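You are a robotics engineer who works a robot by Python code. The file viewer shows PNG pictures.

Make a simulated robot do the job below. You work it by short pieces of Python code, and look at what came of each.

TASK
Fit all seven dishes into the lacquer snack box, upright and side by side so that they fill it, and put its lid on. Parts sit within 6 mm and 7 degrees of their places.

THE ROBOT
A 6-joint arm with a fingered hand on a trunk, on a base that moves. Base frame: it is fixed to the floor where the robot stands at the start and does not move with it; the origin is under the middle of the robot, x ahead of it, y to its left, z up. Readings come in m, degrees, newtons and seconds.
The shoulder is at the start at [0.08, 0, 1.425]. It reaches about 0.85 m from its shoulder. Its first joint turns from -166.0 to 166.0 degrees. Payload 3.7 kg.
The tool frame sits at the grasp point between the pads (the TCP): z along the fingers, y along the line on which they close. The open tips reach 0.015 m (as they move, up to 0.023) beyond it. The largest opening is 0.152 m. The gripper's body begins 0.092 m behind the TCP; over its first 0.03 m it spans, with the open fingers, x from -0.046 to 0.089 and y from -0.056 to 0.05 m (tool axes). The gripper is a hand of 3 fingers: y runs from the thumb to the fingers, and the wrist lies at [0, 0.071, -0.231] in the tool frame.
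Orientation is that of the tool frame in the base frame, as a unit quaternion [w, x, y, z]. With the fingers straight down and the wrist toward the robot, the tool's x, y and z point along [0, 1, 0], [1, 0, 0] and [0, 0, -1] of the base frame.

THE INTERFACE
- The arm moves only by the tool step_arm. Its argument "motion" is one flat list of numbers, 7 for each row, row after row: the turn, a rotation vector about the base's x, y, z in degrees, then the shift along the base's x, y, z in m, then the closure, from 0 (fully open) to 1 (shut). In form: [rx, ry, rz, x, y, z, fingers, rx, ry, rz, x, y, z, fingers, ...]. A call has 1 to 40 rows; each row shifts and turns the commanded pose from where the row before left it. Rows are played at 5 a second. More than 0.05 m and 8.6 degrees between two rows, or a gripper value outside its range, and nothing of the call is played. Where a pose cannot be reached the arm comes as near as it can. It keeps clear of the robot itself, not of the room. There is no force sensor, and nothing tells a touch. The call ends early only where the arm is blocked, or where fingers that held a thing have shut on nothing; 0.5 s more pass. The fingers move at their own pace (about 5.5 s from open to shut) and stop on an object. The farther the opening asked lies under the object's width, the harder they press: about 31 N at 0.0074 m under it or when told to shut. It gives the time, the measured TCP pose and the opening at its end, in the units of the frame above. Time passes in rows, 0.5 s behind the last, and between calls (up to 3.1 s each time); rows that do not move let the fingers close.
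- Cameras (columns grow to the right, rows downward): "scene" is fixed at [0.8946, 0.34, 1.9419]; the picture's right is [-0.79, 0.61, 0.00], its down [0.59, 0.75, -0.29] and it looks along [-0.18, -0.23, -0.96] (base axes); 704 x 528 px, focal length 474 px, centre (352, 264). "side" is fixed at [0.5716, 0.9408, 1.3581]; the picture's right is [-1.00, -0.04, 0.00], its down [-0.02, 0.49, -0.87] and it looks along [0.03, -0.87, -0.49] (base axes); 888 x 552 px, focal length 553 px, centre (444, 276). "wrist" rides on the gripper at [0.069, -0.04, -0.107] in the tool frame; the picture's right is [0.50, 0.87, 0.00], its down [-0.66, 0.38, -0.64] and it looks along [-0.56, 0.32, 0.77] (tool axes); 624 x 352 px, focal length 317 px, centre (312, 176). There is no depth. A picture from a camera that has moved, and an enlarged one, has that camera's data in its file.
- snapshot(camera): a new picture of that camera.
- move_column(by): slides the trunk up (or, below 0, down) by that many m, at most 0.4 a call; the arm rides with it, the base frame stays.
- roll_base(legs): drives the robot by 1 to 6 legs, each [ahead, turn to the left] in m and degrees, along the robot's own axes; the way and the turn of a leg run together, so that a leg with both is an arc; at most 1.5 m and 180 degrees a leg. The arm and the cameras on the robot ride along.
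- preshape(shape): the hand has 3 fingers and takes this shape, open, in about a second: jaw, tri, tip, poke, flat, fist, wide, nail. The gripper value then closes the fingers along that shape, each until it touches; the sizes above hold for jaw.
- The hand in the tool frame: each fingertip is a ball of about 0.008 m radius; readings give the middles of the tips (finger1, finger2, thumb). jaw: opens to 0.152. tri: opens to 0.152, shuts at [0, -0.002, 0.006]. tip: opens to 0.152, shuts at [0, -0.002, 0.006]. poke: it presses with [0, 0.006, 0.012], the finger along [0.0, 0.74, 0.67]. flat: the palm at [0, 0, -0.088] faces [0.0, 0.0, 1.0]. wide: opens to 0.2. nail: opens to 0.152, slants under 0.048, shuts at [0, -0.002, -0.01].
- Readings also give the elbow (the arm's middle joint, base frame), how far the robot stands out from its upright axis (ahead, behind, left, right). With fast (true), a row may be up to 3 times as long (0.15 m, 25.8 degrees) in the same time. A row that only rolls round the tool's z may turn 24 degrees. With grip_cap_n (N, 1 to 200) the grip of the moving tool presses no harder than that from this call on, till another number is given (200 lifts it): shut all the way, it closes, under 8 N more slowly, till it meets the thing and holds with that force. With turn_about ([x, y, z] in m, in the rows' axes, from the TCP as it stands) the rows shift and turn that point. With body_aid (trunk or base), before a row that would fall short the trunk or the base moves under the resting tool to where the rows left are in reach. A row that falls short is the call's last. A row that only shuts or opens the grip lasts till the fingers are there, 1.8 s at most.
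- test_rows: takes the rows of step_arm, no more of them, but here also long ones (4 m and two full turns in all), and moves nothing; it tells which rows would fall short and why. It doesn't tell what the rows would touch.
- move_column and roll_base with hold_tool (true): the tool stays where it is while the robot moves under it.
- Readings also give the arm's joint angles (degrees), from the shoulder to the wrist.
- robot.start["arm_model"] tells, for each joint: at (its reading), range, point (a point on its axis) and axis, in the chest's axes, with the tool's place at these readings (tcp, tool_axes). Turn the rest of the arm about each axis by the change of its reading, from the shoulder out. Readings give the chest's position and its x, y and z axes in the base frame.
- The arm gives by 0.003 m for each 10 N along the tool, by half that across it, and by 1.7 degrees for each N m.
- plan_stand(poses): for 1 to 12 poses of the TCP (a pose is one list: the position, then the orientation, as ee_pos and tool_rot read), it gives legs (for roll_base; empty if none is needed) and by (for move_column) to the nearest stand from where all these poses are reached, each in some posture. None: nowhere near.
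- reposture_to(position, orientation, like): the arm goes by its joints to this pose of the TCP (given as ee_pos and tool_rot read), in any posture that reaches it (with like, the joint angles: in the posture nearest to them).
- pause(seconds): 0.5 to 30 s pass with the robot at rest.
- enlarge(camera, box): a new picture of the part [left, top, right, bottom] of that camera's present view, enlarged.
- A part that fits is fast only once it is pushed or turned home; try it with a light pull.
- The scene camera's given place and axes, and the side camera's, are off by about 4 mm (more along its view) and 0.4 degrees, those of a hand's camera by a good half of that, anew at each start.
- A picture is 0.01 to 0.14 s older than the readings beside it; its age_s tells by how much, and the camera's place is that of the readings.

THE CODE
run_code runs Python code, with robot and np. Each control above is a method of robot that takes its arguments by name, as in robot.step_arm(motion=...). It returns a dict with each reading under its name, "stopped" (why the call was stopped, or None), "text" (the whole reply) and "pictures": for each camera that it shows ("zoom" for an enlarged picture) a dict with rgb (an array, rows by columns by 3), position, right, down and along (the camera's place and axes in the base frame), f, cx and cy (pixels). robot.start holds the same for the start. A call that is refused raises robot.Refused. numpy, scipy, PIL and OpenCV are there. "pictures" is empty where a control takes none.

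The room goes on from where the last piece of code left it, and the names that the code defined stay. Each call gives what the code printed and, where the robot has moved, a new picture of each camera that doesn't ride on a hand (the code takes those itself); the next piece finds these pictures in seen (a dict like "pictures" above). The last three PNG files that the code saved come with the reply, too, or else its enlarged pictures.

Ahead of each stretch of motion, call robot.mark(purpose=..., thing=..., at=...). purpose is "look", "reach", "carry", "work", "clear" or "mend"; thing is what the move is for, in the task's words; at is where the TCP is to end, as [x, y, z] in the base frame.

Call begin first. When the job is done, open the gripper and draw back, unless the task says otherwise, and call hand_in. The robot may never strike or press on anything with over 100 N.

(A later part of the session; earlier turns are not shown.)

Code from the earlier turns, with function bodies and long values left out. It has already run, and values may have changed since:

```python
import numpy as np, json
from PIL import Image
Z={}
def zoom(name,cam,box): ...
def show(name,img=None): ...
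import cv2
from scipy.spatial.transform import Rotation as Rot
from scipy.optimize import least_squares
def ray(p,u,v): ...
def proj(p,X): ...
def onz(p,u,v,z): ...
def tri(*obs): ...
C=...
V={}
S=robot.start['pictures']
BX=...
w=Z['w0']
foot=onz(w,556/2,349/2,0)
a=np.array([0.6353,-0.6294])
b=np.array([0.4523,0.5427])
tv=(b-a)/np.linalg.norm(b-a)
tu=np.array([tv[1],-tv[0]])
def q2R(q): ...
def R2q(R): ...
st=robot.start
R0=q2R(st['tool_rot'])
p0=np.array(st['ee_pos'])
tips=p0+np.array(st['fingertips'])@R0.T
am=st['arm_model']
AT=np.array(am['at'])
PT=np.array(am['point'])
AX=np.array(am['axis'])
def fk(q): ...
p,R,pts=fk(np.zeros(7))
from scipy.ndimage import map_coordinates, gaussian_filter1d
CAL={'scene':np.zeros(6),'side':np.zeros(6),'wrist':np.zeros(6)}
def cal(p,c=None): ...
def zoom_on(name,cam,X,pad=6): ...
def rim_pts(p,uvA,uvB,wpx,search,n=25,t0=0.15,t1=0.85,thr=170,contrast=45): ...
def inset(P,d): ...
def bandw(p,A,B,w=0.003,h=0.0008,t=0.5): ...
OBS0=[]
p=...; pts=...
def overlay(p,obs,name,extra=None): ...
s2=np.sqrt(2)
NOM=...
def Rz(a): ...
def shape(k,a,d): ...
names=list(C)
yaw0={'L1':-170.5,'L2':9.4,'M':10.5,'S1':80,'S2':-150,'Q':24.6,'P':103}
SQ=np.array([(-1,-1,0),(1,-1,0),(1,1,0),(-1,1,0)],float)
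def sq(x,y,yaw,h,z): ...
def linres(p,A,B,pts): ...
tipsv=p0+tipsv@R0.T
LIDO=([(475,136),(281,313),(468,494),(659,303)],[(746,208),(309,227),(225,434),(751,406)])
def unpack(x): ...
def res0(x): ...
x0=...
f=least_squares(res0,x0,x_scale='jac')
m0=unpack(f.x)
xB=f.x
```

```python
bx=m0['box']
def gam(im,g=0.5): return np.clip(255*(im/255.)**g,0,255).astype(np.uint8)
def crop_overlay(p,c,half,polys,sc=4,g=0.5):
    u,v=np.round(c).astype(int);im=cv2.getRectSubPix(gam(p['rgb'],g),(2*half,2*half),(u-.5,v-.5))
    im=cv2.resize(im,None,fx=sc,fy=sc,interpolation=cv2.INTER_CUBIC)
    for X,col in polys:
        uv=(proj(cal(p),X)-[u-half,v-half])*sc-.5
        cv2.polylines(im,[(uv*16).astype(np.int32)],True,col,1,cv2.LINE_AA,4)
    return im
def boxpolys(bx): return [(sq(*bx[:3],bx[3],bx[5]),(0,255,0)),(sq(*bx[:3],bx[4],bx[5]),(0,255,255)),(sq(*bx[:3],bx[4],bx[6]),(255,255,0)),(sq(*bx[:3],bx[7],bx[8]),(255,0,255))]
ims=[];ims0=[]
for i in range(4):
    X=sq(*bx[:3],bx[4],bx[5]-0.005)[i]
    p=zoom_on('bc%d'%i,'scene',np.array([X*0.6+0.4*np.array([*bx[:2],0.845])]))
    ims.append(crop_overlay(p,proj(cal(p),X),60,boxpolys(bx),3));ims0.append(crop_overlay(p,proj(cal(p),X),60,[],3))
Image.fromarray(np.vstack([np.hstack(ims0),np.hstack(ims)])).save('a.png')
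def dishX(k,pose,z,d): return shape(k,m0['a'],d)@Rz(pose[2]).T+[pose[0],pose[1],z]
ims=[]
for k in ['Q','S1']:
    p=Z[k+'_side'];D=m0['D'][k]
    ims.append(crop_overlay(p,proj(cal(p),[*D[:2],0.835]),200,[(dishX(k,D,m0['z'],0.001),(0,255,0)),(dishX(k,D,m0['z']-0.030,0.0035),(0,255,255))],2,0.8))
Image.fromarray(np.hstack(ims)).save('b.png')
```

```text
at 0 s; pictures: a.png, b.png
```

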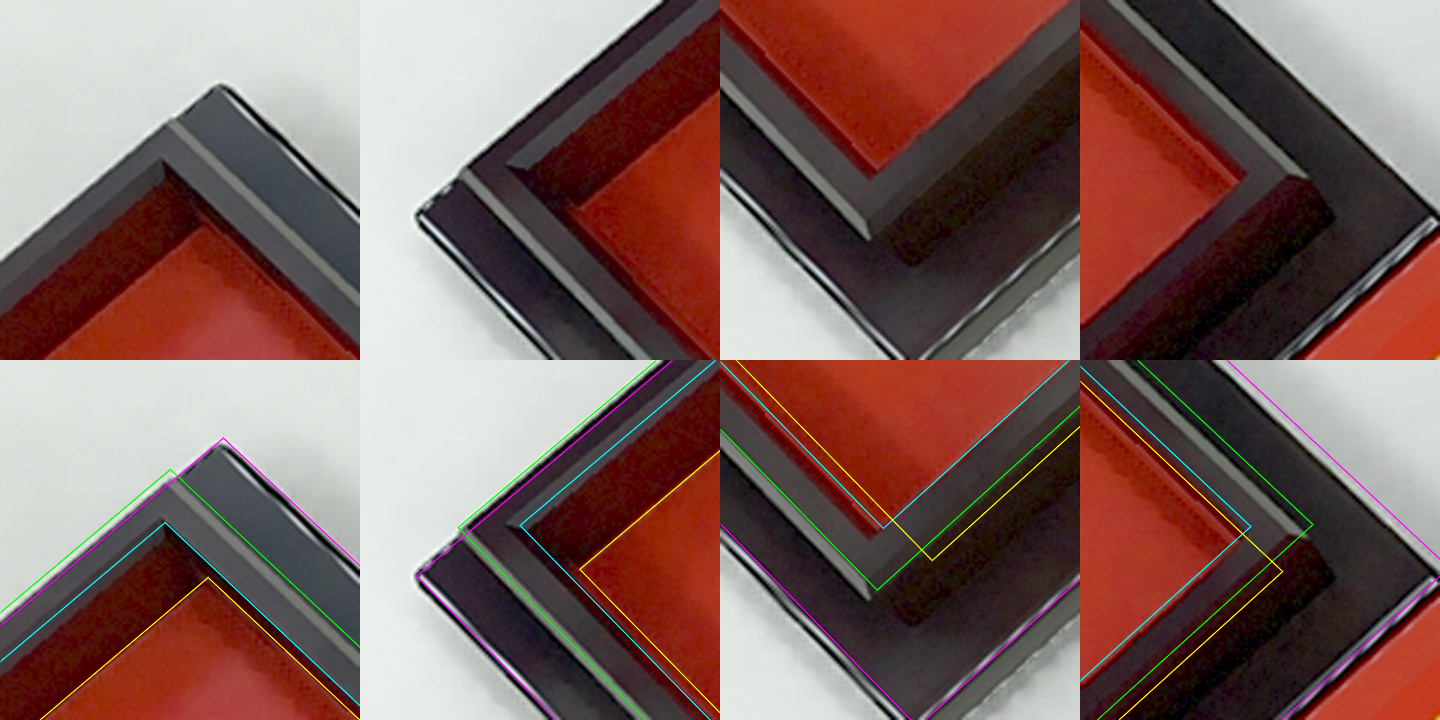

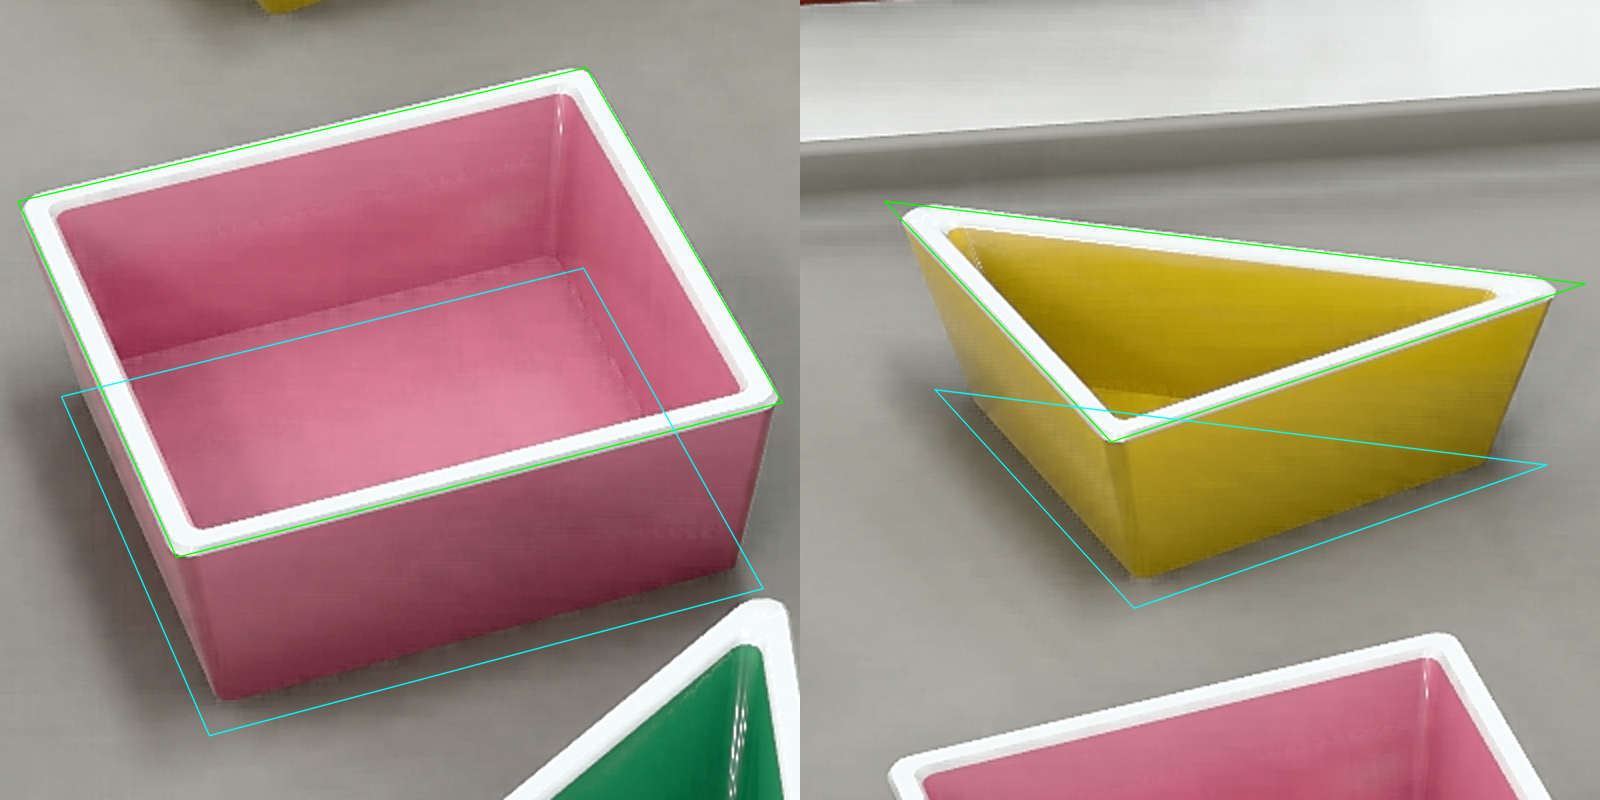

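```python
def edge_pts(p,A,B,I,pol,search,n=20,t0=0.08,t1=0.92,thr=1.0,ref=None):
    """strongest step of I near the projected 3D segment; pol>0: I rises toward ref (3D point)"""
    q=cal(p);a,b=proj(q,A),proj(q,B);L=np.linalg.norm(b-a);d=(b-a)/L;nr=np.array([-d[1],d[0]])
    if (proj(q,ref)-a)@nr<0: nr=-nr
    out=[]
    for t in np.linspace(t0,t1,n):
        c=a+d*L*t
        if not(8<c[0]<I.shape[1]-8 and 8<c[1]<I.shape[0]-8): continue
        s=np.arange(-search,search+.01,0.25);P=c+s[:,None]*nr
        pr=np.mean([map_coordinates(I,[P[:,1]+k*d[1]-.5,P[:,0]+k*d[0]-.5],order=1,mode='nearest') for k in(-3,-1.5,0,1.5,3)],0)
        g=gaussian_filter1d(pr,2.5,order=1)*pol;i=g.argmax()
        if g[i]>thr and 0<i<len(s)-1: out.append([*(c+nr*(s[i]+0.125*(g[i-1]-g[i+1])/(g[i-1]-2*g[i]+g[i+1]))),g[i]])
    return np.array(out).reshape(-1,3)
def sat(p): 
    im=p['rgb'].astype(float);return 255*(im.max(2)-im.min(2))/(im.max(2)+15)
OB=[]
for k in names:
    p=Z[k+'_side'];D=m0['D'][k];X=dishX(k,D,m0['z']-0.029,0.0062);ce=X.mean(0);I=sat(p)
    for i in range(len(X)):
        A,B=X[i],X[(i+1)%len(X)];e=(B-A)/np.linalg.norm(B-A);nn=np.cross([0,0,1],e);nn*=np.sign(nn@(A-ce))
        v=p['position']-A
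        if nn@v/v[2]>0.33:
            pts=edge_pts(p,A,B,I,1,9,ref=ce,t0=.15,t1=.85);OB.append((k,i,p,pts))
def r1(x):
    r=[]
    for k,i,p,pts in OB:
        X=dishX(k,m0['D'][k],m0['z']-x[0],x[1]);r.append(linres(cal(p),X[i],X[(i+1)%len(X)],pts))
    return r
f=least_squares(lambda x:np.concatenate(r1(x)),[0.03,0.006],loss='soft_l1');print('height, bottom inset',f.x,[(o[0],o[1],len(r),round(float(np.median(r)),2)) for o,r in zip(OB,r1(f.x))])
p=Z['sd_box6'];ims=[];ims0=[]
for i in range(4):
    X=sq(*bx[:3],bx[4]+0.003,bx[5]-0.008)[i]
    ims.append(crop_overlay(p,proj(cal(p),X),60,boxpolys(bx),3));ims0.append(crop_overlay(p,proj(cal(p),X),60,[],3))
Image.fromarray(np.vstack([np.hstack(ims0),np.hstack(ims)])).save('a.png')
```

```text
height, bottom inset [0.027 0.005] [('L1', 2, 19, 0.13), ('L2', 2, 20, 0.58), ('M', 2, 18, 1.59), ('Q', 2, 20, 0.35), ('P', 1, 18, -0.33), ('S1', 0, 20, -0.55), ('S1', 2, 20, -0.6), ('S2', 1, 20, 0.01), ('S2', 2, 20, 0.59)]
at 0 s; pictures: a.png
```

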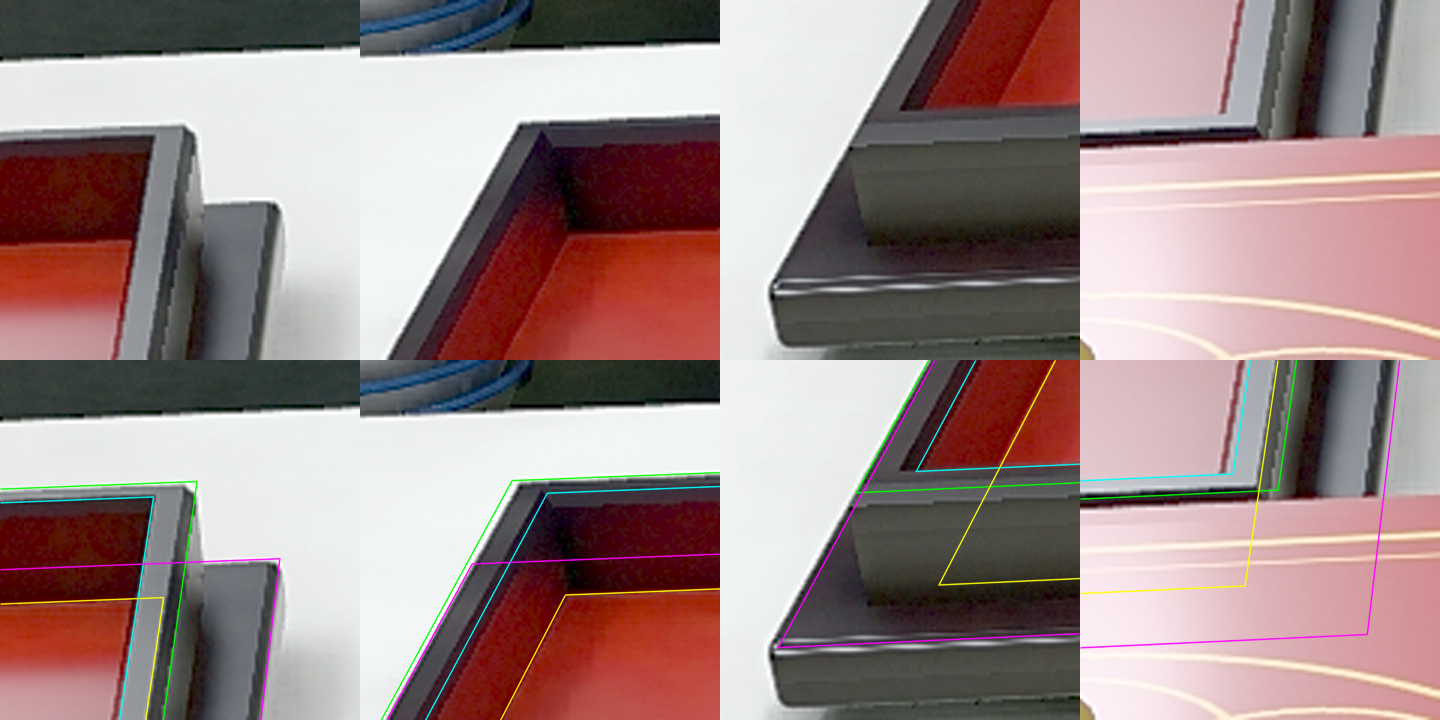

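```python
FE=[]
scf=[dict(ti=(163,160),to=(171,118),ci=(166,180),fl=(208,224),fg=(222,83)),dict(ti=(146,165),to=(108,168),ci=(168,170),fl=(209,208),fg=(54,215)),
     dict(ci=(150,176),to=(148,218),co=(148,240),ft=(193,266)),dict(ci=(166,180),to=(211,177),co=(230,180),ft=(256,218))]
sdf=[dict(ti=(156,135),to=(187,126),fg=(280,202)),dict(ti=(183,131),to=(160,122),fl=(207,235)),dict(ti=(180,111),to=(142,124),co=(130,147),ft=(148,244),fg=(48,290),fb=(59,347)),dict(ti=(149,113),to=(177,125))]
for i in range(4):
    p=Z['bc%d'%i];c=np.round(proj(cal(p),sq(*bx[:3],bx[4],bx[5]-0.005)[i]))-60
    for k,uv in scf[i].items(): FE.append((p,i,k,c+np.array(uv)/3))
    p=Z['sd_box6'];c=np.round(proj(cal(p),sq(*bx[:3],bx[4]+0.003,bx[5]-0.008)[i]))-60
    for k,uv in sdf[i].items(): FE.append((p,i,k,c+np.array(uv)/3))
def boxfeat(b):
    x,y,yaw,hi,ho,zt,zf,hg,zg,ch,cz,zb=b
    return {k:sq(x,y,yaw,h,z) for k,(h,z) in dict(ti=(hi+ch,zt),to=(ho-ch,zt),ci=(hi,zt-cz),co=(ho,zt-cz),fl=(hi,zf),ft=(ho,zg),fg=(hg,zg),fb=(hg,zb)).items()}
EXTRA=[]
def res1(x):
    m=unpack(x);r=[]
    for c in('scene','side'): r+=[m[c]/np.array([.003,.003,.006,.005,.005,.005])]
    cc=lambda p:cal(p,m[p['cam']])
    for k,i,p,pts in OBS0:
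        if len(pts)<8: continue
        X=shape(k,m['a'],m['d'])@Rz(m['D'][k][2]).T+[*m['D'][k][:2],m['z']]
        r.append(linres(cc(p),X[i],X[(i+1)%len(X)],pts)/2.0)
    X=sq(*m['lid']);r.append((proj(cc(Z['sc_box']),X)-LIDO[0]).ravel()/2);r.append((proj(cc(Z['sd_box']),X)-LIDO[1]).ravel()/1.5)
    r.append((proj(cc(Z['sc_hand']),tipsv[:2])-[(338,493),(125,254)]).ravel()/2.5)
    r.append((proj(cc(Z['sd_hand6']),tipsv)-[(275,508),(243,272),(651,390)]).ravel()/3)
    F=boxfeat(np.r_[x[36:45],x[50:53]])
    for p,i,k,uv in FE: r.append((proj(cc(p),F[k][i])-uv)/0.8)
    return np.concatenate(r)
x1=np.r_[xB,0.0015,0.002,0.823];x1[39],x1[40]=0.111,0.117
f=least_squares(res1,x1,x_scale='jac',loss='soft_l1');x1=f.x;m0=unpack(x1)
for k,v in m0.items():print(k,v)
BOX=np.r_[x1[36:45],x1[50:53]];print(BOX)
print(np.round(f.fun[-2*len(FE)-26:],1))
CAL['scene'],CAL['side']=m0['scene'].copy(),m0['side'].copy()
L=m0['lid'];zoom_on('kn_sd','side',np.array([[L[0],L[1],0.87]]));zoom_on('kn_sc','scene',np.array([[L[0],L[1],0.87]]));show('kn_sd');show('kn_sc')
print(proj(cal(Z['kn_sd']),[[L[0],L[1],z] for z in (L[4],L[4]+.01,L[4]+.02,L[4]+.03,L[4]+.04)]),proj(cal(Z['kn_sc']),[[L[0],L[1],z] for z in (L[4],L[4]+.03)]))
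print('table',tri((cal(S['scene']),(214,66)),(cal(S['side']),(443,173))),tri((cal(S['scene']),(555,356)),(cal(S['side']),(563,531))))
```

```text
scene [ 0.0003  0.0021 -0.0055  0.0022 -0.0056  0.0006]
side [0.0003 0.0018 0.0028 0.0026 0.001  0.0006]
a 0.05484996701213501
d 0.002790872073739384
z 0.8508719356919029
D {'L1': array([   0.8439,    0.2579, -170.1834]), 'L2': array([0.7788, 0.4291, 9.805 ]), 'M': array([ 0.6501,  0.4114, 10.6952]), 'Q': array([ 0.6927,  0.2826, 24.8508]), 'P': array([  0.5761,   0.3888, 102.8055]), 'S1': array([ 0.7197,  0.1554, 80.0093]), 'S2': array([   0.612 ,    0.1924, -150.1622])}
box [ 1.0109 -0.3461  8.6722  0.1103  0.1167  0.8488  0.8331  0.1273  0.8323]
lid [ 0.8752 -0.0948  8.8941  0.1241  0.8585]
[ 1.0109 -0.3461  8.6722  0.1103  0.1167  0.8488  0.8331  0.1273  0.8323  0.0012  0.0023  0.8238]
[ 0.3  0.4  0.1  0.6 -2.1  0.9 -0.2 -0.3 -0.1 -0.2  0.5  0.2 -0.1  0.1  0.3 -0.3  0.4  0.3 -0.2 -0.3  0.2  0.3 -0.5 -0.2  0.1  0.1  0.5 -0.5 -1.4  2.7  1.4
 -1.  -0.8  0.1  0.5 -0.4  0.9 -0.1 -0.2 -0.5 -0.3 -0.8 -0.  -0.  -0.9 -0.8 -0.4  0.4  3.8  0.1 -0.8  0.  -0.2 -0.5 -0.  -0.2  0.3 -0.5  3.1 -1.  -1.3  1.4
  1.1 -0.7  0.9  0.2 -0.8  0.4 -1.1  0.7  0.2 -0.3  1.5  2.1 -0.  -1.5  0.7 -0.1 -1.2  0.8  0.1 -1.2 -0.7  0.1  0.2  1.1 -0.5  1.3 -0.1  0.7]
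[[446.1621 308.3684]
 [442.9269 282.2205]
 [439.6639 255.8489]
 [436.373  229.2507]
 [433.0536 202.423 ]] [[357.3192 273.1108]
 [341.2463 249.2581]]
table (array([ 0.636, -0.645,  0.816]), [0.0012, 0.0012]) (array([0.4534, 0.5401, 0.8125]), [0.0021, 0.0021])
at 0 s; pictures: kn_sd.png, kn_sc.png
```

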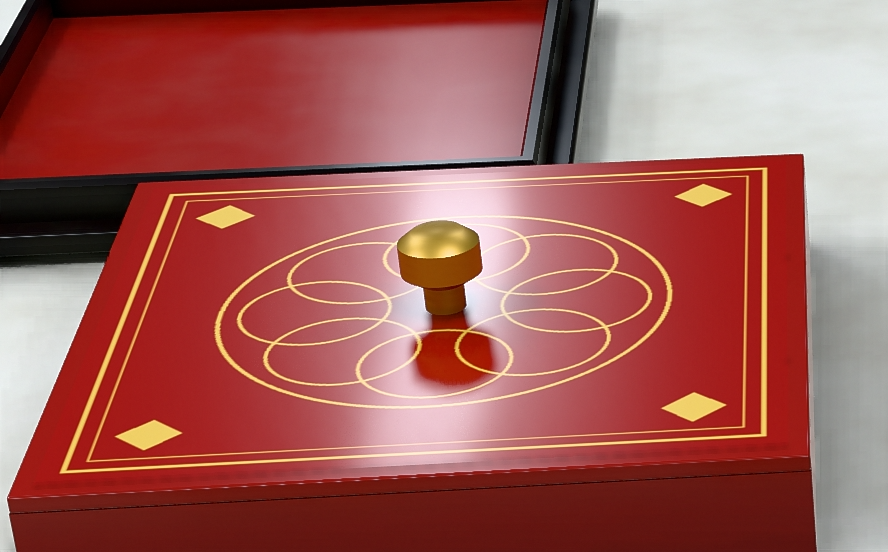

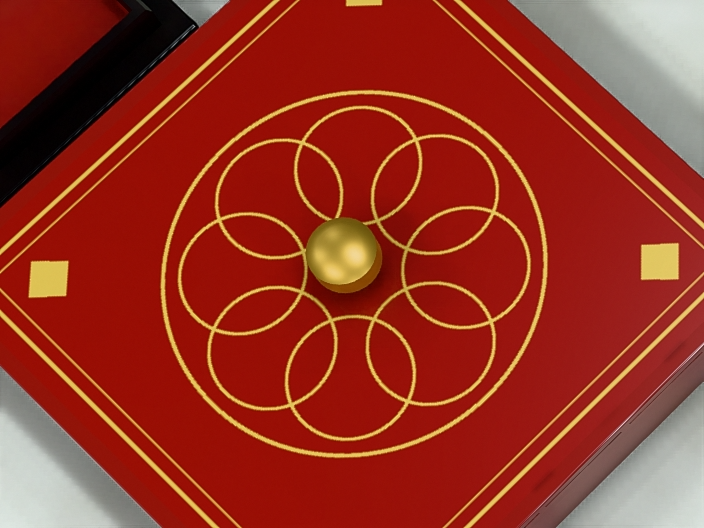

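```python
TA=8.75;RT=Rz(TA)
def T2B(u,v,z=0): return RT@np.array([u,v,z])
def B2T(p): return RT.T@np.r_[p,0][:3]
RT0=fk(np.zeros(7))[1];WR=np.array([0,0.0707,-0.2306])
l1=np.hypot(.035,.3414);a1=np.arctan2(.035,.3414);l2=np.hypot(.035,.2616);a2=-np.arctan2(.035,.2616)
def Ry(a): return Rot.from_euler('y',a,degrees=True).as_matrix()
def Rx(a): return Rot.from_euler('x',a,degrees=True).as_matrix()
def wrap(a): return (a+180)%360-180
def ik(p,R,base):
    """base: x,y,heading,chest z -> joints, wrist distance, elbow"""
    Rb=Rz(base[2]);o=np.array([base[0],base[1],base[3]])
    W=Rb.T@(p+R@WR-o)-[0.08,0,0];r=np.hypot(W[0],W[1]);D=np.linalg.norm(W)
    j1=-np.arctan2(W[1],W[0]);b=np.arccos(np.clip((D*D-l1*l1-l2*l2)/(2*l1*l2),-1,1))
    t1=np.arctan2(r,-W[2])-np.arctan2(l2*np.sin(b),l1+l2*np.cos(b));j2=t1-a1;j4=t1+b-a2-j2
    j1,j2,j4=np.degrees([j1,j2,j4])
    M=(Rz(-j1)@Ry(-(j2+j4))).T@Rb.T@R@RT0.T
    e=np.degrees([np.arctan2(M[1,2],M[0,2]),np.arccos(np.clip(M[2,2],-1,1)),np.arctan2(M[2,1],-M[2,0])])
    el=o+Rb@(np.array([.08,0,0])+Rz(-j1)@[l1*np.sin(t1),0,-l1*np.cos(t1)])
    return np.array([j1,j2,0,j4,-e[0],-e[1],-e[2]]),D,el
print(ik(p0,R0,[0,0,0,1.425]))
UA=m0['a'];ZT=m0['z']+0.0004;DH=0.0277;ZB=0.8328+DH
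# places in box coordinates (u away from robot, v left), tangram units from centre; yaw in box frame
def xy(x,y): return np.array([y-2,2-x])
PL={'L1':(xy(2,10/3),180),'L2':(xy(2/3,2),-90),'S2':(xy(8/3,2),90),'P':(xy(3.5,2.5),0),'M':(xy(10/3,2/3),-135),'Q':(xy(2,1),45),'S1':(xy(1,1/3),0)}
def H(R,p): T=np.eye(4);T[:3,:3]=R;T[:3,3]=p;return T
def place_T(k,extra=0,off=(0,0)):
    c,y=PL[k];return H(Rz(BOX[2]+y+extra),Rz(BOX[2])@np.r_[c*UA+off,0]+[BOX[0],BOX[1],ZB])
def pick_T(k): D=m0['D'][k];return H(Rz(D[2]),[D[0],D[1],ZT])
def app(T,X): return np.asarray(X)@T[:3,:3].T+T[:3,3]
PINCH=np.array([0,-0.0032,0.0078])
def grip(k,i,t,m,tau,depth=0.011,lean=8.):
    X=shape(k,UA,0.0027);A,B=X[i],X[(i+1)%len(X)];e=(B-A)/np.linalg.norm(B-A);n=np.cross([0,0,1],e);n*=np.sign(n@A)
    c,s=np.cos(np.radians(lean)),np.sin(np.radians(lean));up=c*np.array([0,0,1])+s*n;y=m*(c*n-s*np.array([0,0,1]))
    z=-(np.cos(np.radians(tau))*up+np.sin(np.radians(tau))*e);R=np.array([np.cross(y,z),y,z]).T
    P=A+(B-A)*t-depth*np.array([0,0,1])-depth*np.tan(np.radians(8))*n
    return H(R,P-R@PINCH)
for k in names:
    X=shape(k,UA,0);print(k,'tray uv',B2T(pick_T(k)[:3,3])[:2])
    for i in range(len(X)):
        G=grip(k,i,.5,1,0,lean=0);az=lambda T:round(wrap(np.degrees(np.arctan2((T@G)[1,1],(T@G)[0,1]))-TA))
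        q=(Rz(-BOX[2])@(app(place_T(k),X[i])-[BOX[0],BOX[1],0]))[:2]/UA
        print('   wall',i,'starts at xy',np.round([2-q[1],q[0]+2],2),'n pick',az(pick_T(k)),'n place',az(place_T(k)))
def tb(u,v,h,z): return [*T2B(u,v)[:2],h+TA,z]
def ok(T,b,dmax=0.596):
    for dz in (0,0.05):
        q,D,el=ik(T[:3,3]+[0,0,dz],T[:3,:3],b)
        if D>dmax or abs(q[0])>150 or q[5]<-111 or q[5]>-15 or abs(q[6])>166 or abs(q[4])>158: return False
    return True
def stands(T,u=0.225,z=1.19,hs=(-90,-60,-30,0)):
    out={}
    for h in hs:
        vs=[v for v in np.arange(-0.8,0.6,0.02) if ok(T,tb(u,v,h,z))]
        if vs:
            g=np.split(np.array(vs),np.where(np.diff(vs)>0.03)[0]+1);out[h]=[(round(float(a[0]),2),round(float(a[-1]),2)) for a in g]
    return out
```

```text
(array([  -1.4199,   25.4342,    0.    ,   48.9515,    0.9357, -114.4546,    1.5175]), np.float64(0.5787591403871796), array([0.2582, 0.0044, 1.1317]))
L1 tray uv [0.8733 0.1266]
   wall 0 starts at xy [2. 2.] n pick -134 n place -135
   wall 1 starts at xy [4. 4.] n pick 1 n place 0
   wall 2 starts at xy [0. 4.] n pick 136 n place 135
L2 tray uv [0.835  0.3056]
   wall 0 starts at xy [2. 2.] n pick -44 n place -135
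   wall 1 starts at xy [0. 0.] n pick -179 n place 90
   wall 2 starts at xy [-0.  4.] n pick 46 n place -45
M tray uv [0.7051 0.3077]
   wall 0 starts at xy [ 4. -0.] n pick -43 n place 180
   wall 1 starts at xy [ 2. -0.] n pick -178 n place 45
   wall 2 starts at xy [4. 2.] n pick 47 n place -90
Q tray uv [0.7276 0.1739]
   wall 0 starts at xy [2. 2.] n pick -74 n place -45
   wall 1 starts at xy [3. 1.] n pick -164 n place -135
   wall 2 starts at xy [ 2. -0.] n pick 106 n place 135
   wall 3 starts at xy [1. 1.] n pick 16 n place 45
P tray uv [0.6285 0.2966]
   wall 0 starts at xy [3. 1.] n pick -176 n place 90
   wall 1 starts at xy [3. 3.] n pick 139 n place 45
   wall 2 starts at xy [4. 4.] n pick 4 n place -90
   wall 3 starts at xy [4. 2.] n pick -41 n place -135
S1 tray uv [0.735  0.0441]
   wall 0 starts at xy [1. 1.] n pick 26 n place -45
   wall 1 starts at xy [ 2. -0.] n pick -109 n place 180
   wall 2 starts at xy [0. 0.] n pick 116 n place 45
S2 tray uv [0.6342 0.097 ]
   wall 0 starts at xy [2. 2.] n pick -114 n place 135
   wall 1 starts at xy [3. 1.] n pick 21 n place -90
   wall 2 starts at xy [3. 3.] n pick 156 n place 45
at 0 s; pictures: none, as the robot has not moved
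```

```python
cands=[('L1',0,0,1/3,1),('L2',0,0,.45,1),('L2',0,0,.45,-1),('P',0,0,.5,1),('P',180,1,.5,1),('P',0,3,.5,1),('S2',0,0,.36,1),('S2',0,1,.5,-1),('M',0,1,.4,-1),('M',0,0,1/3,1),('Q',0,1,.5,1),('Q',0,2,.5,1),('Q',-90,0,.5,1),('S1',0,1,.5,1)]
for k,ex,i,t,m in cands:
    print('==',k,ex,i,round(t,2),m)
    for tau in (-16,-8,0,8,16):
        G=grip(k,i,t,m,tau);a=stands(pick_T(k)@G,0.235);b=stands(place_T(k,ex)@G,0.235)
        if a and b: print('  tau',tau,'pick',a,'\n         place',b)
        else: print('  tau',tau,bool(a),bool(b))
```

```text
0: [(-0.68, -0.48)]}
  tau 0 True False
  tau 8 True False
  tau 16 True False
== L2 0 0 0.45 1
  tau -16 False True
  tau -8 False True
  tau 0 False True
  tau 8 False True
  tau 16 False True
== L2 0 0 0.45 -1
  tau -16 True False
  tau -8 True False
  tau 0 True False
  tau 8 True False
  tau 16 True False
== P 0 0 0.5 1
  tau -16 pick {-90: [(-0.18, 0.22), (0.56, 0.58)], -60: [(-0.26, 0.18)], -30: [(-0.3, 0.08)], 0: [(-0.34, 0.02)]} 
         place {-30: [(-0.46, -0.36)], 0: [(-0.56, -0.34)]}
  tau -8 True False
  tau 0 True False
  tau 8 True False
  tau 16 True False
== P 180 1 0.5 1
  tau -16 pick {-90: [(0.0, 0.1), (0.4, 0.58)], -60: [(-0.08, -0.02), (0.52, 0.58)], -30: [(-0.12, -0.1)], 0: [(-0.18, -0.16)]} 
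         place {0: [(-0.74, -0.66)]}
  tau -8 pick {-90: [(-0.02, 0.02), (0.5, 0.58)], -60: [(-0.06, -0.04)], -30: [(-0.1, -0.1)]} 
         place {-30: [(-0.76, -0.5)], 0: [(-0.8, -0.5)]}
  tau 0 pick {-90: [(0.02, 0.02), (0.54, 0.54)]} 
         place {-60: [(-0.68, -0.48)], -30: [(-0.8, -0.4)], 0: [(-0.8, -0.42)]}
  tau 8 False True
  tau 16 False True
== P 0 3 0.5 1
  tau -16 False True
  tau -8 False True
  tau 0 pick {-60: [(-0.14, -0.12)], -30: [(-0.2, -0.18)], 0: [(-0.24, -0.22)]} 
         place {-60: [(-0.68, -0.48)], -30: [(-0.8, -0.4)], 0: [(-0.8, -0.42)]}
  tau 8 pick {-90: [(-0.12, -0.1)], -60: [(-0.18, -0.12)], -30: [(-0.24, -0.16)], 0: [(-0.28, -0.2)]} 
         place {-60: [(-0.74, -0.38)], -30: [(-0.8, -0.34)], 0: [(-0.8, -0.36)]}
  tau 16 pick {-90: [(-0.16, -0.08)], -60: [(-0.22, -0.1)], -30: [(-0.28, -0.14)], 0: [(-0.32, -0.18)]} 
         place {-90: [(-0.64, -0.4)], -60: [(-0.78, -0.3)], -30: [(-0.8, -0.28)], 0: [(-0.8, -0.3)]}
== S2 0 0 0.36 1
  tau -16 True False
  tau -8 pick {-90: [(-0.36, 0.0)], -60: [(-0.3, -0.06)], -30: [(-0.28, -0.12)], 0: [(-0.3, -0.18)]} 
         place {-30: [(-0.48, -0.28)], 0: [(-0.56, -0.28)]}
  tau 0 pick {-90: [(-0.4, -0.02)], -60: [(-0.24, -0.08)], -30: [(-0.2, -0.14)], 0: [(-0.2, -0.18)]} 
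         place {-60: [(-0.44, -0.3)], -30: [(-0.58, -0.22)], 0: [(-0.66, -0.22)]}
  tau 8 pick {-90: [(-0.38, -0.04)], -60: [(-0.14, -0.08)]} 
         place {-60: [(-0.56, -0.22)], -30: [(-0.66, -0.18)], 0: [(-0.72, -0.2)]}
  tau 16 pick {-90: [(-0.36, -0.04)]} 
         place {-90: [(-0.5, -0.32)], -60: [(-0.64, -0.2)], -30: [(-0.74, -0.16)], 0: [(-0.78, -0.2)]}
== S2 0 1 0.5 -1
  tau -16 pick {-90: [(-0.32, -0.08), (0.5, 0.52)], -60: [(-0.36, -0.1), (0.54, 0.54)], -30: [(-0.4, -0.18)], 0: [(-0.46, -0.22)]} 
         place {-30: [(-0.56, -0.36)], 0: [(-0.66, -0.36)]}
  tau -8 True False
  tau 0 True False
  tau 8 True False
  tau 16 True False
== M 0 1 0.4 -1
  tau -16 False True
  tau -8 False True
  tau 0 False True
  tau 8 False True
  tau 16 False True
== M 0 0 0.33 1
  tau -16 False True
  tau -8 False True
  tau 0 False True
  tau 8 pick {-60: [(-0.02, -0.02)], -30: [(-0.1, -0.08)], 0: [(-0.14, -0.12)]} 
         place {-90: [(-0.74, -0.66), (-0.34, -0.16)], -60: [(-0.8, -0.68), (-0.36, -0.12)], -30: [(-0.8, -0.72), (-0.38, -0.12)], 0: [(-0.8, -0.76), (-0.42, -0.14)]}
  tau 16 pick {-90: [(0.0, 0.02)], -60: [(-0.08, -0.02)], -30: [(-0.14, -0.06)], 0: [(-0.2, -0.1)]} 
         place {-90: [(-0.72, -0.64), (-0.34, -0.14)], -60: [(-0.78, -0.68), (-0.36, -0.08)], -30: [(-0.8, -0.72), (-0.4, -0.08)], 0: [(-0.8, -0.78), (-0.44, -0.1)]}
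== Q 0 1 0.5 1
  tau -16 pick {-90: [(-0.28, -0.02), (0.36, 0.58)], -60: [(-0.32, 0.0), (0.36, 0.58)], -30: [(-0.38, -0.02), (0.42, 0.58)], 0: [(-0.42, -0.06), (0.44, 0.56)]} 
         place {-60: [(-0.7, -0.44)], -30: [(-0.8, -0.38)], 0: [(-0.8, -0.4)]}
  tau -8 pick {-90: [(-0.26, -0.04), (0.32, 0.58)], -60: [(-0.3, -0.02), (0.34, 0.58)], -30: [(-0.34, -0.04), (0.4, 0.58)], 0: [(-0.4, -0.08), (0.42, 0.58)]} 
         place {-90: [(-0.6, -0.48)], -60: [(-0.76, -0.34)], -30: [(-0.8, -0.3)], 0: [(-0.8, -0.32)]}
  tau 0 pick {-90: [(-0.24, -0.06), (0.3, 0.58)], -60: [(-0.28, -0.06), (0.3, 0.58)], -30: [(-0.32, -0.08), (0.36, 0.58)], 0: [(-0.36, -0.12), (0.38, 0.58)]} 
         place {-90: [(-0.68, -0.34)], -60: [(-0.78, -0.26)], -30: [(-0.8, -0.24)], 0: [(-0.8, -0.26)]}
  tau 8 pick {-90: [(-0.22, -0.08), (0.24, 0.58)], -60: [(-0.24, -0.1), (0.24, 0.58)], -30: [(-0.3, -0.12), (0.22, 0.58)], 0: [(-0.34, -0.16), (0.32, 0.58)]} 
         place {-90: [(-0.72, -0.26)], -60: [(-0.8, -0.2)], -30: [(-0.8, -0.18)], 0: [(-0.8, -0.22)]}
  tau 16 pick {-90: [(-0.18, -0.1), (0.22, 0.58)], -60: [(-0.22, -0.1), (0.22, 0.58)], -30: [(-0.26, -0.14), (0.2, 0.58)], 0: [(-0.32, -0.18), (0.16, 0.58)]} 
         place {-90: [(-0.74, -0.2)], -60: [(-0.8, -0.14)], -30: [(-0.8, -0.14)], 0: [(-0.8, -0.16)]}
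== Q 0 2 0.5 1
  tau -16 pick {-90: [(0.28, 0.58)], -60: [(0.34, 0.58)], -30: [(0.36, 0.58)], 0: [(0.34, 0.58)]} 
         place {-90: [(-0.64, -0.1)], -60: [(-0.7, -0.06)], -30: [(-0.78, -0.1)], 0: [(-0.8, -0.14)]}
  tau -8 pick {-90: [(0.34, 0.58)], -60: [(0.4, 0.58)], -30: [(0.4, 0.58)], 0: [(0.38, 0.58)]} 
         place {-90: [(-0.56, -0.12)], -60: [(-0.66, -0.04)], -30: [(-0.72, -0.08)], 0: [(-0.78, -0.14)]}
  tau 0 pick {-90: [(0.38, 0.58)], -60: [(0.42, 0.58)], -30: [(0.44, 0.58)], 0: [(0.4, 0.58)]} 
         place {-90: [(-0.48, -0.14)], -60: [(-0.58, -0.06)], -30: [(-0.66, -0.08)], 0: [(-0.72, -0.14)]}
  tau 8 pick {-90: [(0.4, 0.58)], -60: [(0.44, 0.58)], -30: [(0.44, 0.58)], 0: [(0.42, 0.58)]} 
         place {-90: [(-0.34, -0.24)], -60: [(-0.52, -0.1)], -30: [(-0.6, -0.06)], 0: [(-0.66, -0.12)]}
  tau 16 pick {-90: [(0.42, 0.58)], -60: [(0.46, 0.58)], -30: [(0.46, 0.58)], 0: [(0.42, 0.58)]} 
         place {-60: [(-0.42, -0.14)], -30: [(-0.54, -0.08)], 0: [(-0.6, -0.1)]}
== Q -90 0 0.5 1
  tau -16 pick {-30: [(-0.14, -0.12)], 0: [(-0.2, -0.18)]} 
         place {-60: [(-0.7, -0.44)], -30: [(-0.8, -0.38)], 0: [(-0.8, -0.4)]}
  tau -8 pick {-90: [(0.0, 0.0)], -60: [(-0.12, -0.08)], -30: [(-0.22, -0.12)], 0: [(-0.26, -0.18)]} 
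         place {-90: [(-0.6, -0.48)], -60: [(-0.76, -0.34)], -30: [(-0.8, -0.3)], 0: [(-0.8, -0.32)]}
  tau 0 pick {-90: [(-0.12, -0.02)], -60: [(-0.2, -0.06)], -30: [(-0.26, -0.12)], 0: [(-0.32, -0.16)]} 
         place {-90: [(-0.68, -0.34)], -60: [(-0.78, -0.26)], -30: [(-0.8, -0.24)], 0: [(-0.8, -0.26)]}
  tau 8 pick {-90: [(-0.18, 0.0)], -60: [(-0.24, -0.04)], -30: [(-0.32, -0.1)], 0: [(-0.36, -0.14)]} 
         place {-90: [(-0.72, -0.26)], -60: [(-0.8, -0.2)], -30: [(-0.8, -0.18)], 0: [(-0.8, -0.22)]}
  tau 16 pick {-90: [(-0.24, 0.04)], -60: [(-0.3, -0.02)], -30: [(-0.36, -0.06)], 0: [(-0.4, -0.12)]} 
         place {-90: [(-0.74, -0.2)], -60: [(-0.8, -0.14)], -30: [(-0.8, -0.14)], 0: [(-0.8, -0.16)]}
== S1 0 1 0.5 1
  tau -16 pick {-90: [(-0.26, 0.02)], -60: [(-0.34, -0.04)], -30: [(-0.4, -0.1)], 0: [(-0.46, -0.16)]} 
         place {-90: [(-0.72, -0.52), (-0.2, -0.14)], -60: [(-0.78, -0.5), (-0.18, -0.1)], -30: [(-0.8, -0.52), (-0.2, -0.08)], 0: [(-0.8, -0.56), (-0.24, -0.12)]}
  tau -8 pick {-90: [(-0.3, 0.04)], -60: [(-0.36, -0.04)], -30: [(-0.44, -0.1)], 0: [(-0.48, -0.16)]} 
         place {-90: [(-0.68, -0.52), (-0.2, -0.1)], -60: [(-0.76, -0.52), (-0.2, -0.06)], -30: [(-0.8, -0.54), (-0.22, -0.04)], 0: [(-0.8, -0.58), (-0.24, -0.08)]}
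  tau 0 pick {-90: [(-0.34, 0.06)], -60: [(-0.4, -0.02)], -30: [(-0.46, -0.08)], 0: [(-0.5, -0.14)]} 
         place {-90: [(-0.66, -0.52), (-0.2, -0.06)], -60: [(-0.72, -0.54), (-0.2, -0.02)], -30: [(-0.78, -0.58), (-0.22, -0.02)], 0: [(-0.8, -0.62), (-0.26, -0.04)]}
  tau 8 pick {-90: [(-0.36, 0.1)], -60: [(-0.42, 0.02)], -30: [(-0.46, -0.06)], 0: [(-0.52, -0.12)]} 
         place {-90: [(-0.62, -0.52), (-0.2, -0.04)], -60: [(-0.68, -0.56), (-0.22, 0.02)], -30: [(-0.76, -0.6), (-0.26, 0.02)], 0: [(-0.8, -0.64), (-0.3, -0.02)]}
  tau 16 pick {-90: [(-0.38, 0.18), (0.44, 0.44)], -60: [(-0.42, 0.08)], -30: [(-0.48, -0.02)], 0: [(-0.52, -0.06)]} 
         place {-90: [(-0.58, -0.52), (-0.2, 0.0)], -60: [(-0.66, -0.56), (-0.24, 0.04)], -30: [(-0.72, -0.6), (-0.28, 0.04)], 0: [(-0.76, -0.64), (-0.32, 0.02)]}
at 0 s; pictures: none, as the robot has not moved
```

```python
def margin(T,b,dzs=(0,0.045)):
    m=1e9
    for dz in dzs:
        q,D,el=ik(T[:3,3]+[0,0,dz],T[:3,:3],b)
        m=min(m,(0.605-D)*700,q[5]+115,(172-abs(q[6])),164-abs(q[4]),-q[5]-5,160-abs(q[0]))
    return m
def best(T,u=0.235,hs=(-30,0,30),zs=(1.12,1.16,1.2,1.24,1.28,1.32)):
    vw=B2T(app(T,WR))[1]
    return max((round(float(margin(T,tb(u,v,h,z))),1),round(float(v),2),h,z) for h in hs for z in zs for v in vw+np.arange(-0.5,0.45,0.04))
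for k,ex,i,t,m,taus,leans in [('L1',0,0,1/3,1,(-8,-12,-16),(8,)),('L1',0,0,.25,1,(-6,-10),(8,)),('L2',0,0,.5,1,(12,18,24),(8,0)),('L2',0,0,.6,1,(8,14),(8,0)),('L2',0,0,.5,-1,(12,18),(8,)),('L2',0,0,.6,-1,(8,14),(8,)),('M',0,1,.4,-1,(-10,0,10),(8,)),('M',0,0,1/3,1,(0,8),(8,))]:
    for tau in taus:
        for ln in leans:
            G=grip(k,i,t,m,tau,lean=ln);print(k,i,round(t,2),m,'tau',tau,'lean',ln,'pick',best(pick_T(k)@G),'place',best(place_T(k,ex)@G))
```

```text
L1 0 0.33 1 tau -8 lean 8 pick (39.1, 0.1, -30, 1.32) place (21.4, -0.56, 0, 1.12)
L1 0 0.33 1 tau -12 lean 8 pick (40.6, 0.11, -30, 1.32) place (29.1, -0.55, 0, 1.12)
L1 0 0.33 1 tau -16 lean 8 pick (42.6, 0.12, -30, 1.32) place (34.9, -0.58, 0, 1.12)
L1 0 0.25 1 tau -6 lean 8 pick (37.5, 0.1, -30, 1.32) place (23.4, -0.56, 0, 1.12)
L1 0 0.25 1 tau -10 lean 8 pick (38.9, 0.11, -30, 1.32) place (31.2, -0.55, 0, 1.12)
L2 0 0.5 1 tau 12 lean 8 pick (0.6, 0.01, 0, 1.16) place (43.2, -0.42, -30, 1.32)
L2 0 0.5 1 tau 12 lean 0 pick (4.4, -0.01, 0, 1.2) place (39.8, -0.44, 0, 1.32)
L2 0 0.5 1 tau 18 lean 8 pick (5.0, -0.01, 0, 1.2) place (47.2, -0.36, -30, 1.32)
L2 0 0.5 1 tau 18 lean 0 pick (7.6, 0.01, -30, 1.2) place (42.4, -0.42, 0, 1.32)
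L2 0 0.5 1 tau 24 lean 8 pick (8.9, -0.11, 0, 1.12) place (50.6, -0.34, -30, 1.32)
L2 0 0.5 1 tau 24 lean 0 pick (13.6, -0.09, 0, 1.2) place (46.9, -0.36, -30, 1.32)
L2 0 0.6 1 tau 8 lean 8 pick (-1.7, 0.01, 0, 1.16) place (41.5, -0.38, -30, 1.32)
L2 0 0.6 1 tau 8 lean 0 pick (1.6, 0.07, 0, 1.28) place (37.7, -0.44, 0, 1.32)
L2 0 0.6 1 tau 14 lean 8 pick (3.6, -0.05, 0, 1.16) place (44.0, -0.36, -30, 1.32)
L2 0 0.6 1 tau 14 lean 0 pick (7.0, -0.03, 0, 1.24) place (40.9, -0.38, -30, 1.32)
L2 0 0.5 -1 tau 12 lean 8 pick (34.6, 0.31, -30, 1.32) place (2.3, -0.24, 0, 1.2)
L2 0 0.5 -1 tau 18 lean 8 pick (36.5, 0.29, -30, 1.32) place (6.7, -0.3, 0, 1.28)
L2 0 0.6 -1 tau 8 lean 8 pick (32.2, 0.31, -30, 1.32) place (2.0, -0.24, 0, 1.2)
L2 0 0.6 -1 tau 14 lean 8 pick (33.6, 0.29, -30, 1.32) place (6.4, -0.22, 0, 1.24)
M 1 0.4 -1 tau -10 lean 8 pick (-1.9, -0.09, -30, 1.28) place (34.9, -0.56, 0, 1.32)
M 1 0.4 -1 tau 0 lean 8 pick (-1.6, 0.67, 0, 1.32) place (27.1, -0.59, 0, 1.28)
M 1 0.4 -1 tau 10 lean 8 pick (-0.5, 0.76, -30, 1.28) place (20.2, -0.62, 0, 1.2)
M 0 0.33 1 tau 0 lean 8 pick (4.2, -0.05, 0, 1.28) place (28.3, -0.23, 0, 1.24)
M 0 0.33 1 tau 8 lean 8 pick (9.4, -0.11, 0, 1.24) place (30.2, -0.2, 0, 1.2)
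at 0 s; pictures: none, as the robot has not moved
```

```python
def vmargin(T,SH,dzs=(0,0.045)):
    out=np.full(len(SH),1e9);R=T[:3,:3];F=R@RT0.T
    for dz in dzs:
        W=T[:3,3]+[0,0,dz]+R@WR-SH;r=np.hypot(W[:,0],W[:,1]);D=np.linalg.norm(W,axis=1);az=np.arctan2(W[:,1],W[:,0])
        b=np.arccos(np.clip((D*D-l1*l1-l2*l2)/(2*l1*l2),-1,1));t=np.arctan2(r,-W[:,2])-np.arctan2(l2*np.sin(b),l1+l2*np.cos(b))+b-a2
        zf=np.c_[-np.sin(t)*np.cos(az),-np.sin(t)*np.sin(az),np.cos(t)];row=zf@F
        j6=np.degrees(np.arccos(np.clip(row[:,2],-1,1)));j7=np.degrees(np.arctan2(row[:,1],-row[:,0]))
        out=np.minimum.reduce([out,(0.605-D)*700,115-j6,172-abs(j7),j6-10])
    return out,-j7
VS=np.arange(-0.7,0.2,0.01)
def ivs(T,us,z,mm=6):
    m,j7=vmargin(T,np.array([T2B(us,v,z) for v in VS]));ii=np.where(m>=mm)[0]
    if not len(ii): return '-'
    return ' '.join('[%.2f %.2f]%s'%(VS[a[0]],VS[a[-1]],'+' if j7[a[len(a)//2]]<0 else '-') for a in np.split(ii,np.where(np.diff(ii)>1)[0]+1))
def swapS(k):
    o='S1' if k=='S2' else 'S2';return place_T(o)
for k,PTf,i,t,m,taus in [('L1',place_T('L1'),0,.3,1,(-10,-15)),('L2',place_T('L2'),0,.5,1,(18,22)),('M',place_T('M'),0,.35,1,(6,12)),('P',place_T('P'),0,.45,1,(-15,-18)),('P',place_T('P'),3,.5,1,(12,)),
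   ('S2',place_T('S2'),0,.36,1,(0,)),('S1',place_T('S1'),1,.5,1,(0,)),('S1',swapS('S1'),2,.64,1,(0,10,-10)),('S2',swapS('S2'),1,.5,1,(0,8,-8)),('Q',place_T('Q',-90),1,.5,1,(0,))]:
    for tau in taus:
        G=grip(k,i,t,m,tau);print(k,'wall',i,'tau',tau)
        for z in (1.16,1.24,1.32): print('    z',z,' pick',ivs(pick_T(k)@G,.315,z),'| place',ivs(PTf@G,.315,z),'    us.29: pick',ivs(pick_T(k)@G,.29,z),'| place',ivs(PTf@G,.29,z))
```

```text
L1 wall 0 tau -10
    z 1.16  pick [-0.24 0.19]- | place [-0.70 -0.40]-     us.29: pick [-0.26 0.19]- | place [-0.61 -0.53]-
    z 1.24  pick [-0.24 0.19]- | place [-0.67 -0.47]-     us.29: pick [-0.26 0.19]- | place -
    z 1.32  pick [-0.24 0.19]- | place -     us.29: pick [-0.25 0.19]- | place -
L1 wall 0 tau -15
    z 1.16  pick [-0.24 0.19]- | place [-0.70 -0.35]-     us.29: pick [-0.25 0.19]- | place [-0.68 -0.43]-
    z 1.24  pick [-0.23 0.19]- | place [-0.70 -0.41]-     us.29: pick [-0.24 0.19]- | place -
    z 1.32  pick [-0.22 0.19]- | place -     us.29: pick [-0.23 0.19]- | place -
L2 wall 0 tau 18
    z 1.16  pick - | place [-0.70 -0.09]-     us.29: pick - | place [-0.70 -0.13]-
    z 1.24  pick - | place [-0.70 -0.12]-     us.29: pick - | place [-0.70 -0.16]-
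    z 1.32  pick - | place [-0.70 -0.18]-     us.29: pick - | place [-0.70 -0.22]-
L2 wall 0 tau 22
    z 1.16  pick [-0.08 -0.05]- | place [-0.70 -0.07]-     us.29: pick - | place [-0.70 -0.10]-
    z 1.24  pick [0.00 0.01]- | place [-0.70 -0.10]-     us.29: pick - | place [-0.70 -0.13]-
    z 1.32  pick - | place [-0.70 -0.15]-     us.29: pick - | place [-0.70 -0.20]-
M wall 0 tau 6
    z 1.16  pick [-0.15 -0.14]- | place [-0.41 -0.13]-     us.29: pick - | place [-0.41 -0.16]-
    z 1.24  pick [-0.12 -0.10]- | place [-0.43 -0.16]-     us.29: pick [-0.08 -0.08]- | place [-0.43 -0.19]-
    z 1.32  pick [-0.06 -0.03]- | place [-0.70 -0.68]+ [-0.44 -0.20]-     us.29: pick [-0.01 -0.01]- | place [-0.70 -0.68]+ [-0.44 -0.24]-
M wall 0 tau 12
    z 1.16  pick [-0.19 -0.14]- | place [-0.44 -0.11]-     us.29: pick [-0.16 -0.12]- | place [-0.44 -0.14]-
    z 1.24  pick [-0.16 -0.09]- | place [-0.44 -0.14]-     us.29: pick [-0.12 -0.07]- | place [-0.43 -0.16]-
    z 1.32  pick [-0.10 -0.02]- | place [-0.70 -0.67]+ [-0.43 -0.18]-     us.29: pick [-0.06 -0.01]- | place [-0.70 -0.66]+ [-0.43 -0.21]-
P wall 0 tau -15
    z 1.16  pick [-0.35 -0.09]+ | place [-0.60 -0.30]+     us.29: pick [-0.34 -0.06]+ | place -
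    z 1.24  pick [-0.33 0.15]+ | place [-0.51 -0.39]+     us.29: pick [-0.32 0.15]+ | place -
    z 1.32  pick [-0.30 0.15]+ | place -     us.29: pick [-0.29 0.14]+ | place -
P wall 0 tau -18
    z 1.16  pick [-0.36 -0.08]+ | place [-0.64 -0.26]+     us.29: pick [-0.36 -0.04]+ | place [-0.54 -0.36]+
    z 1.24  pick [-0.34 0.15]+ | place [-0.57 -0.33]+     us.29: pick [-0.33 0.15]+ | place -
    z 1.32  pick [-0.31 0.14]+ | place -     us.29: pick [-0.30 0.13]+ | place -
P wall 3 tau 12
    z 1.16  pick [-0.32 -0.23]- | place [-0.70 -0.31]-     us.29: pick [-0.30 -0.22]- | place [-0.70 -0.35]-
    z 1.24  pick [-0.29 -0.17]- | place [-0.70 -0.34]-     us.29: pick [-0.27 -0.16]- | place [-0.70 -0.39]-
    z 1.32  pick [-0.25 -0.10]- | place [-0.70 -0.41]-     us.29: pick [-0.23 -0.10]- | place [-0.70 -0.48]-
S2 wall 0 tau 0
    z 1.16  pick - | place [-0.68 -0.21]+     us.29: pick - | place [-0.61 -0.28]+
    z 1.24  pick [-0.29 -0.08]- | place [-0.63 -0.26]+     us.29: pick [-0.34 -0.06]- | place [-0.53 -0.35]+
    z 1.32  pick [-0.35 0.05]- | place [-0.50 -0.38]+     us.29: pick [-0.41 0.07]- | place -
S1 wall 1 tau 0
    z 1.16  pick [-0.51 -0.20]- | place [-0.70 -0.62]+ [-0.26 -0.03]-     us.29: pick [-0.49 -0.17]- | place [-0.70 -0.61]+ [-0.27 -0.06]-
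    z 1.24  pick [-0.49 -0.07]- | place [-0.70 -0.59]+ [-0.30 -0.06]-     us.29: pick [-0.47 -0.04]- | place [-0.70 -0.58]+ [-0.30 -0.08]-
    z 1.32  pick [-0.45 0.06]- | place [-0.70 -0.56]+ [-0.32 -0.10]-     us.29: pick [-0.42 0.09]- | place [-0.70 -0.56]+ [-0.32 -0.13]-
S1 wall 2 tau 0
    z 1.16  pick - | place [-0.68 -0.21]+     us.29: pick - | place [-0.61 -0.28]+
    z 1.24  pick [0.13 0.19]+ | place [-0.63 -0.26]+     us.29: pick [0.10 0.19]+ | place [-0.53 -0.35]+
    z 1.32  pick [-0.02 0.19]+ | place [-0.50 -0.38]+     us.29: pick [-0.21 -0.20]+ [-0.08 0.19]+ | place -
S1 wall 2 tau 10
    z 1.16  pick - | place [-0.56 -0.27]+     us.29: pick - | place -
    z 1.24  pick [0.16 0.19]+ | place [-0.46 -0.37]+     us.29: pick [0.14 0.19]+ | place -
    z 1.32  pick [0.04 0.19]+ | place -     us.29: pick [0.00 0.19]+ | place -
S1 wall 2 tau -10
    z 1.16  pick - | place [-0.70 -0.18]+     us.29: pick - | place [-0.70 -0.23]+
    z 1.24  pick [0.06 0.19]+ | place [-0.70 -0.22]+     us.29: pick [0.03 0.19]+ | place [-0.67 -0.28]+
    z 1.32  pick [-0.28 -0.26]+ [-0.12 0.19]+ | place [-0.65 -0.30]+     us.29: pick [-0.26 0.19]+ | place [-0.55 -0.40]+
S2 wall 1 tau 0
    z 1.16  pick - | place [-0.70 -0.62]+ [-0.26 -0.03]-     us.29: pick - | place [-0.70 -0.61]+ [-0.27 -0.06]-
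    z 1.24  pick - | place [-0.70 -0.59]+ [-0.30 -0.06]-     us.29: pick - | place [-0.70 -0.58]+ [-0.30 -0.08]-
    z 1.32  pick - | place [-0.70 -0.56]+ [-0.32 -0.10]-     us.29: pick - | place [-0.70 -0.56]+ [-0.32 -0.13]-
S2 wall 1 tau 8
    z 1.16  pick - | place [-0.70 -0.58]+ [-0.24 -0.06]-     us.29: pick - | place [-0.70 -0.59]+ [-0.25 -0.09]-
    z 1.24  pick - | place [-0.70 -0.57]+ [-0.29 -0.09]-     us.29: pick - | place [-0.70 -0.58]+ [-0.29 -0.12]-
    z 1.32  pick - | place [-0.70 -0.57]+ [-0.33 -0.13]-     us.29: pick - | place [-0.70 -0.57]+ [-0.34 -0.17]-
S2 wall 1 tau -8
    z 1.16  pick - | place [-0.70 -0.64]+ [-0.30 0.00]-     us.29: pick - | place [-0.70 -0.63]+ [-0.30 -0.03]-
    z 1.24  pick - | place [-0.70 -0.59]+ [-0.31 -0.02]-     us.29: pick - | place [-0.70 -0.59]+ [-0.30 -0.05]-
    z 1.32  pick - | place [-0.70 -0.55]+ [-0.31 -0.07]-     us.29: pick - | place [-0.70 -0.55]+ [-0.31 -0.10]-
Q wall 1 tau 0
    z 1.16  pick [-0.38 -0.14]+ | place [-0.70 -0.14]+     us.29: pick [-0.37 -0.14]+ | place [-0.70 -0.09]+
    z 1.24  pick [-0.36 -0.09]+ [0.18 0.19]- | place [-0.70 -0.10]+     us.29: pick [-0.34 -0.10]+ [0.18 0.19]- | place [-0.67 -0.12]+
    z 1.32  pick [-0.32 -0.05]+ [0.15 0.19]- | place [-0.65 -0.14]+     us.29: pick [-0.31 -0.06]+ [0.15 0.19]- | place [-0.60 -0.19]+
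at 0 s; pictures: none, as the robot has not moved
```

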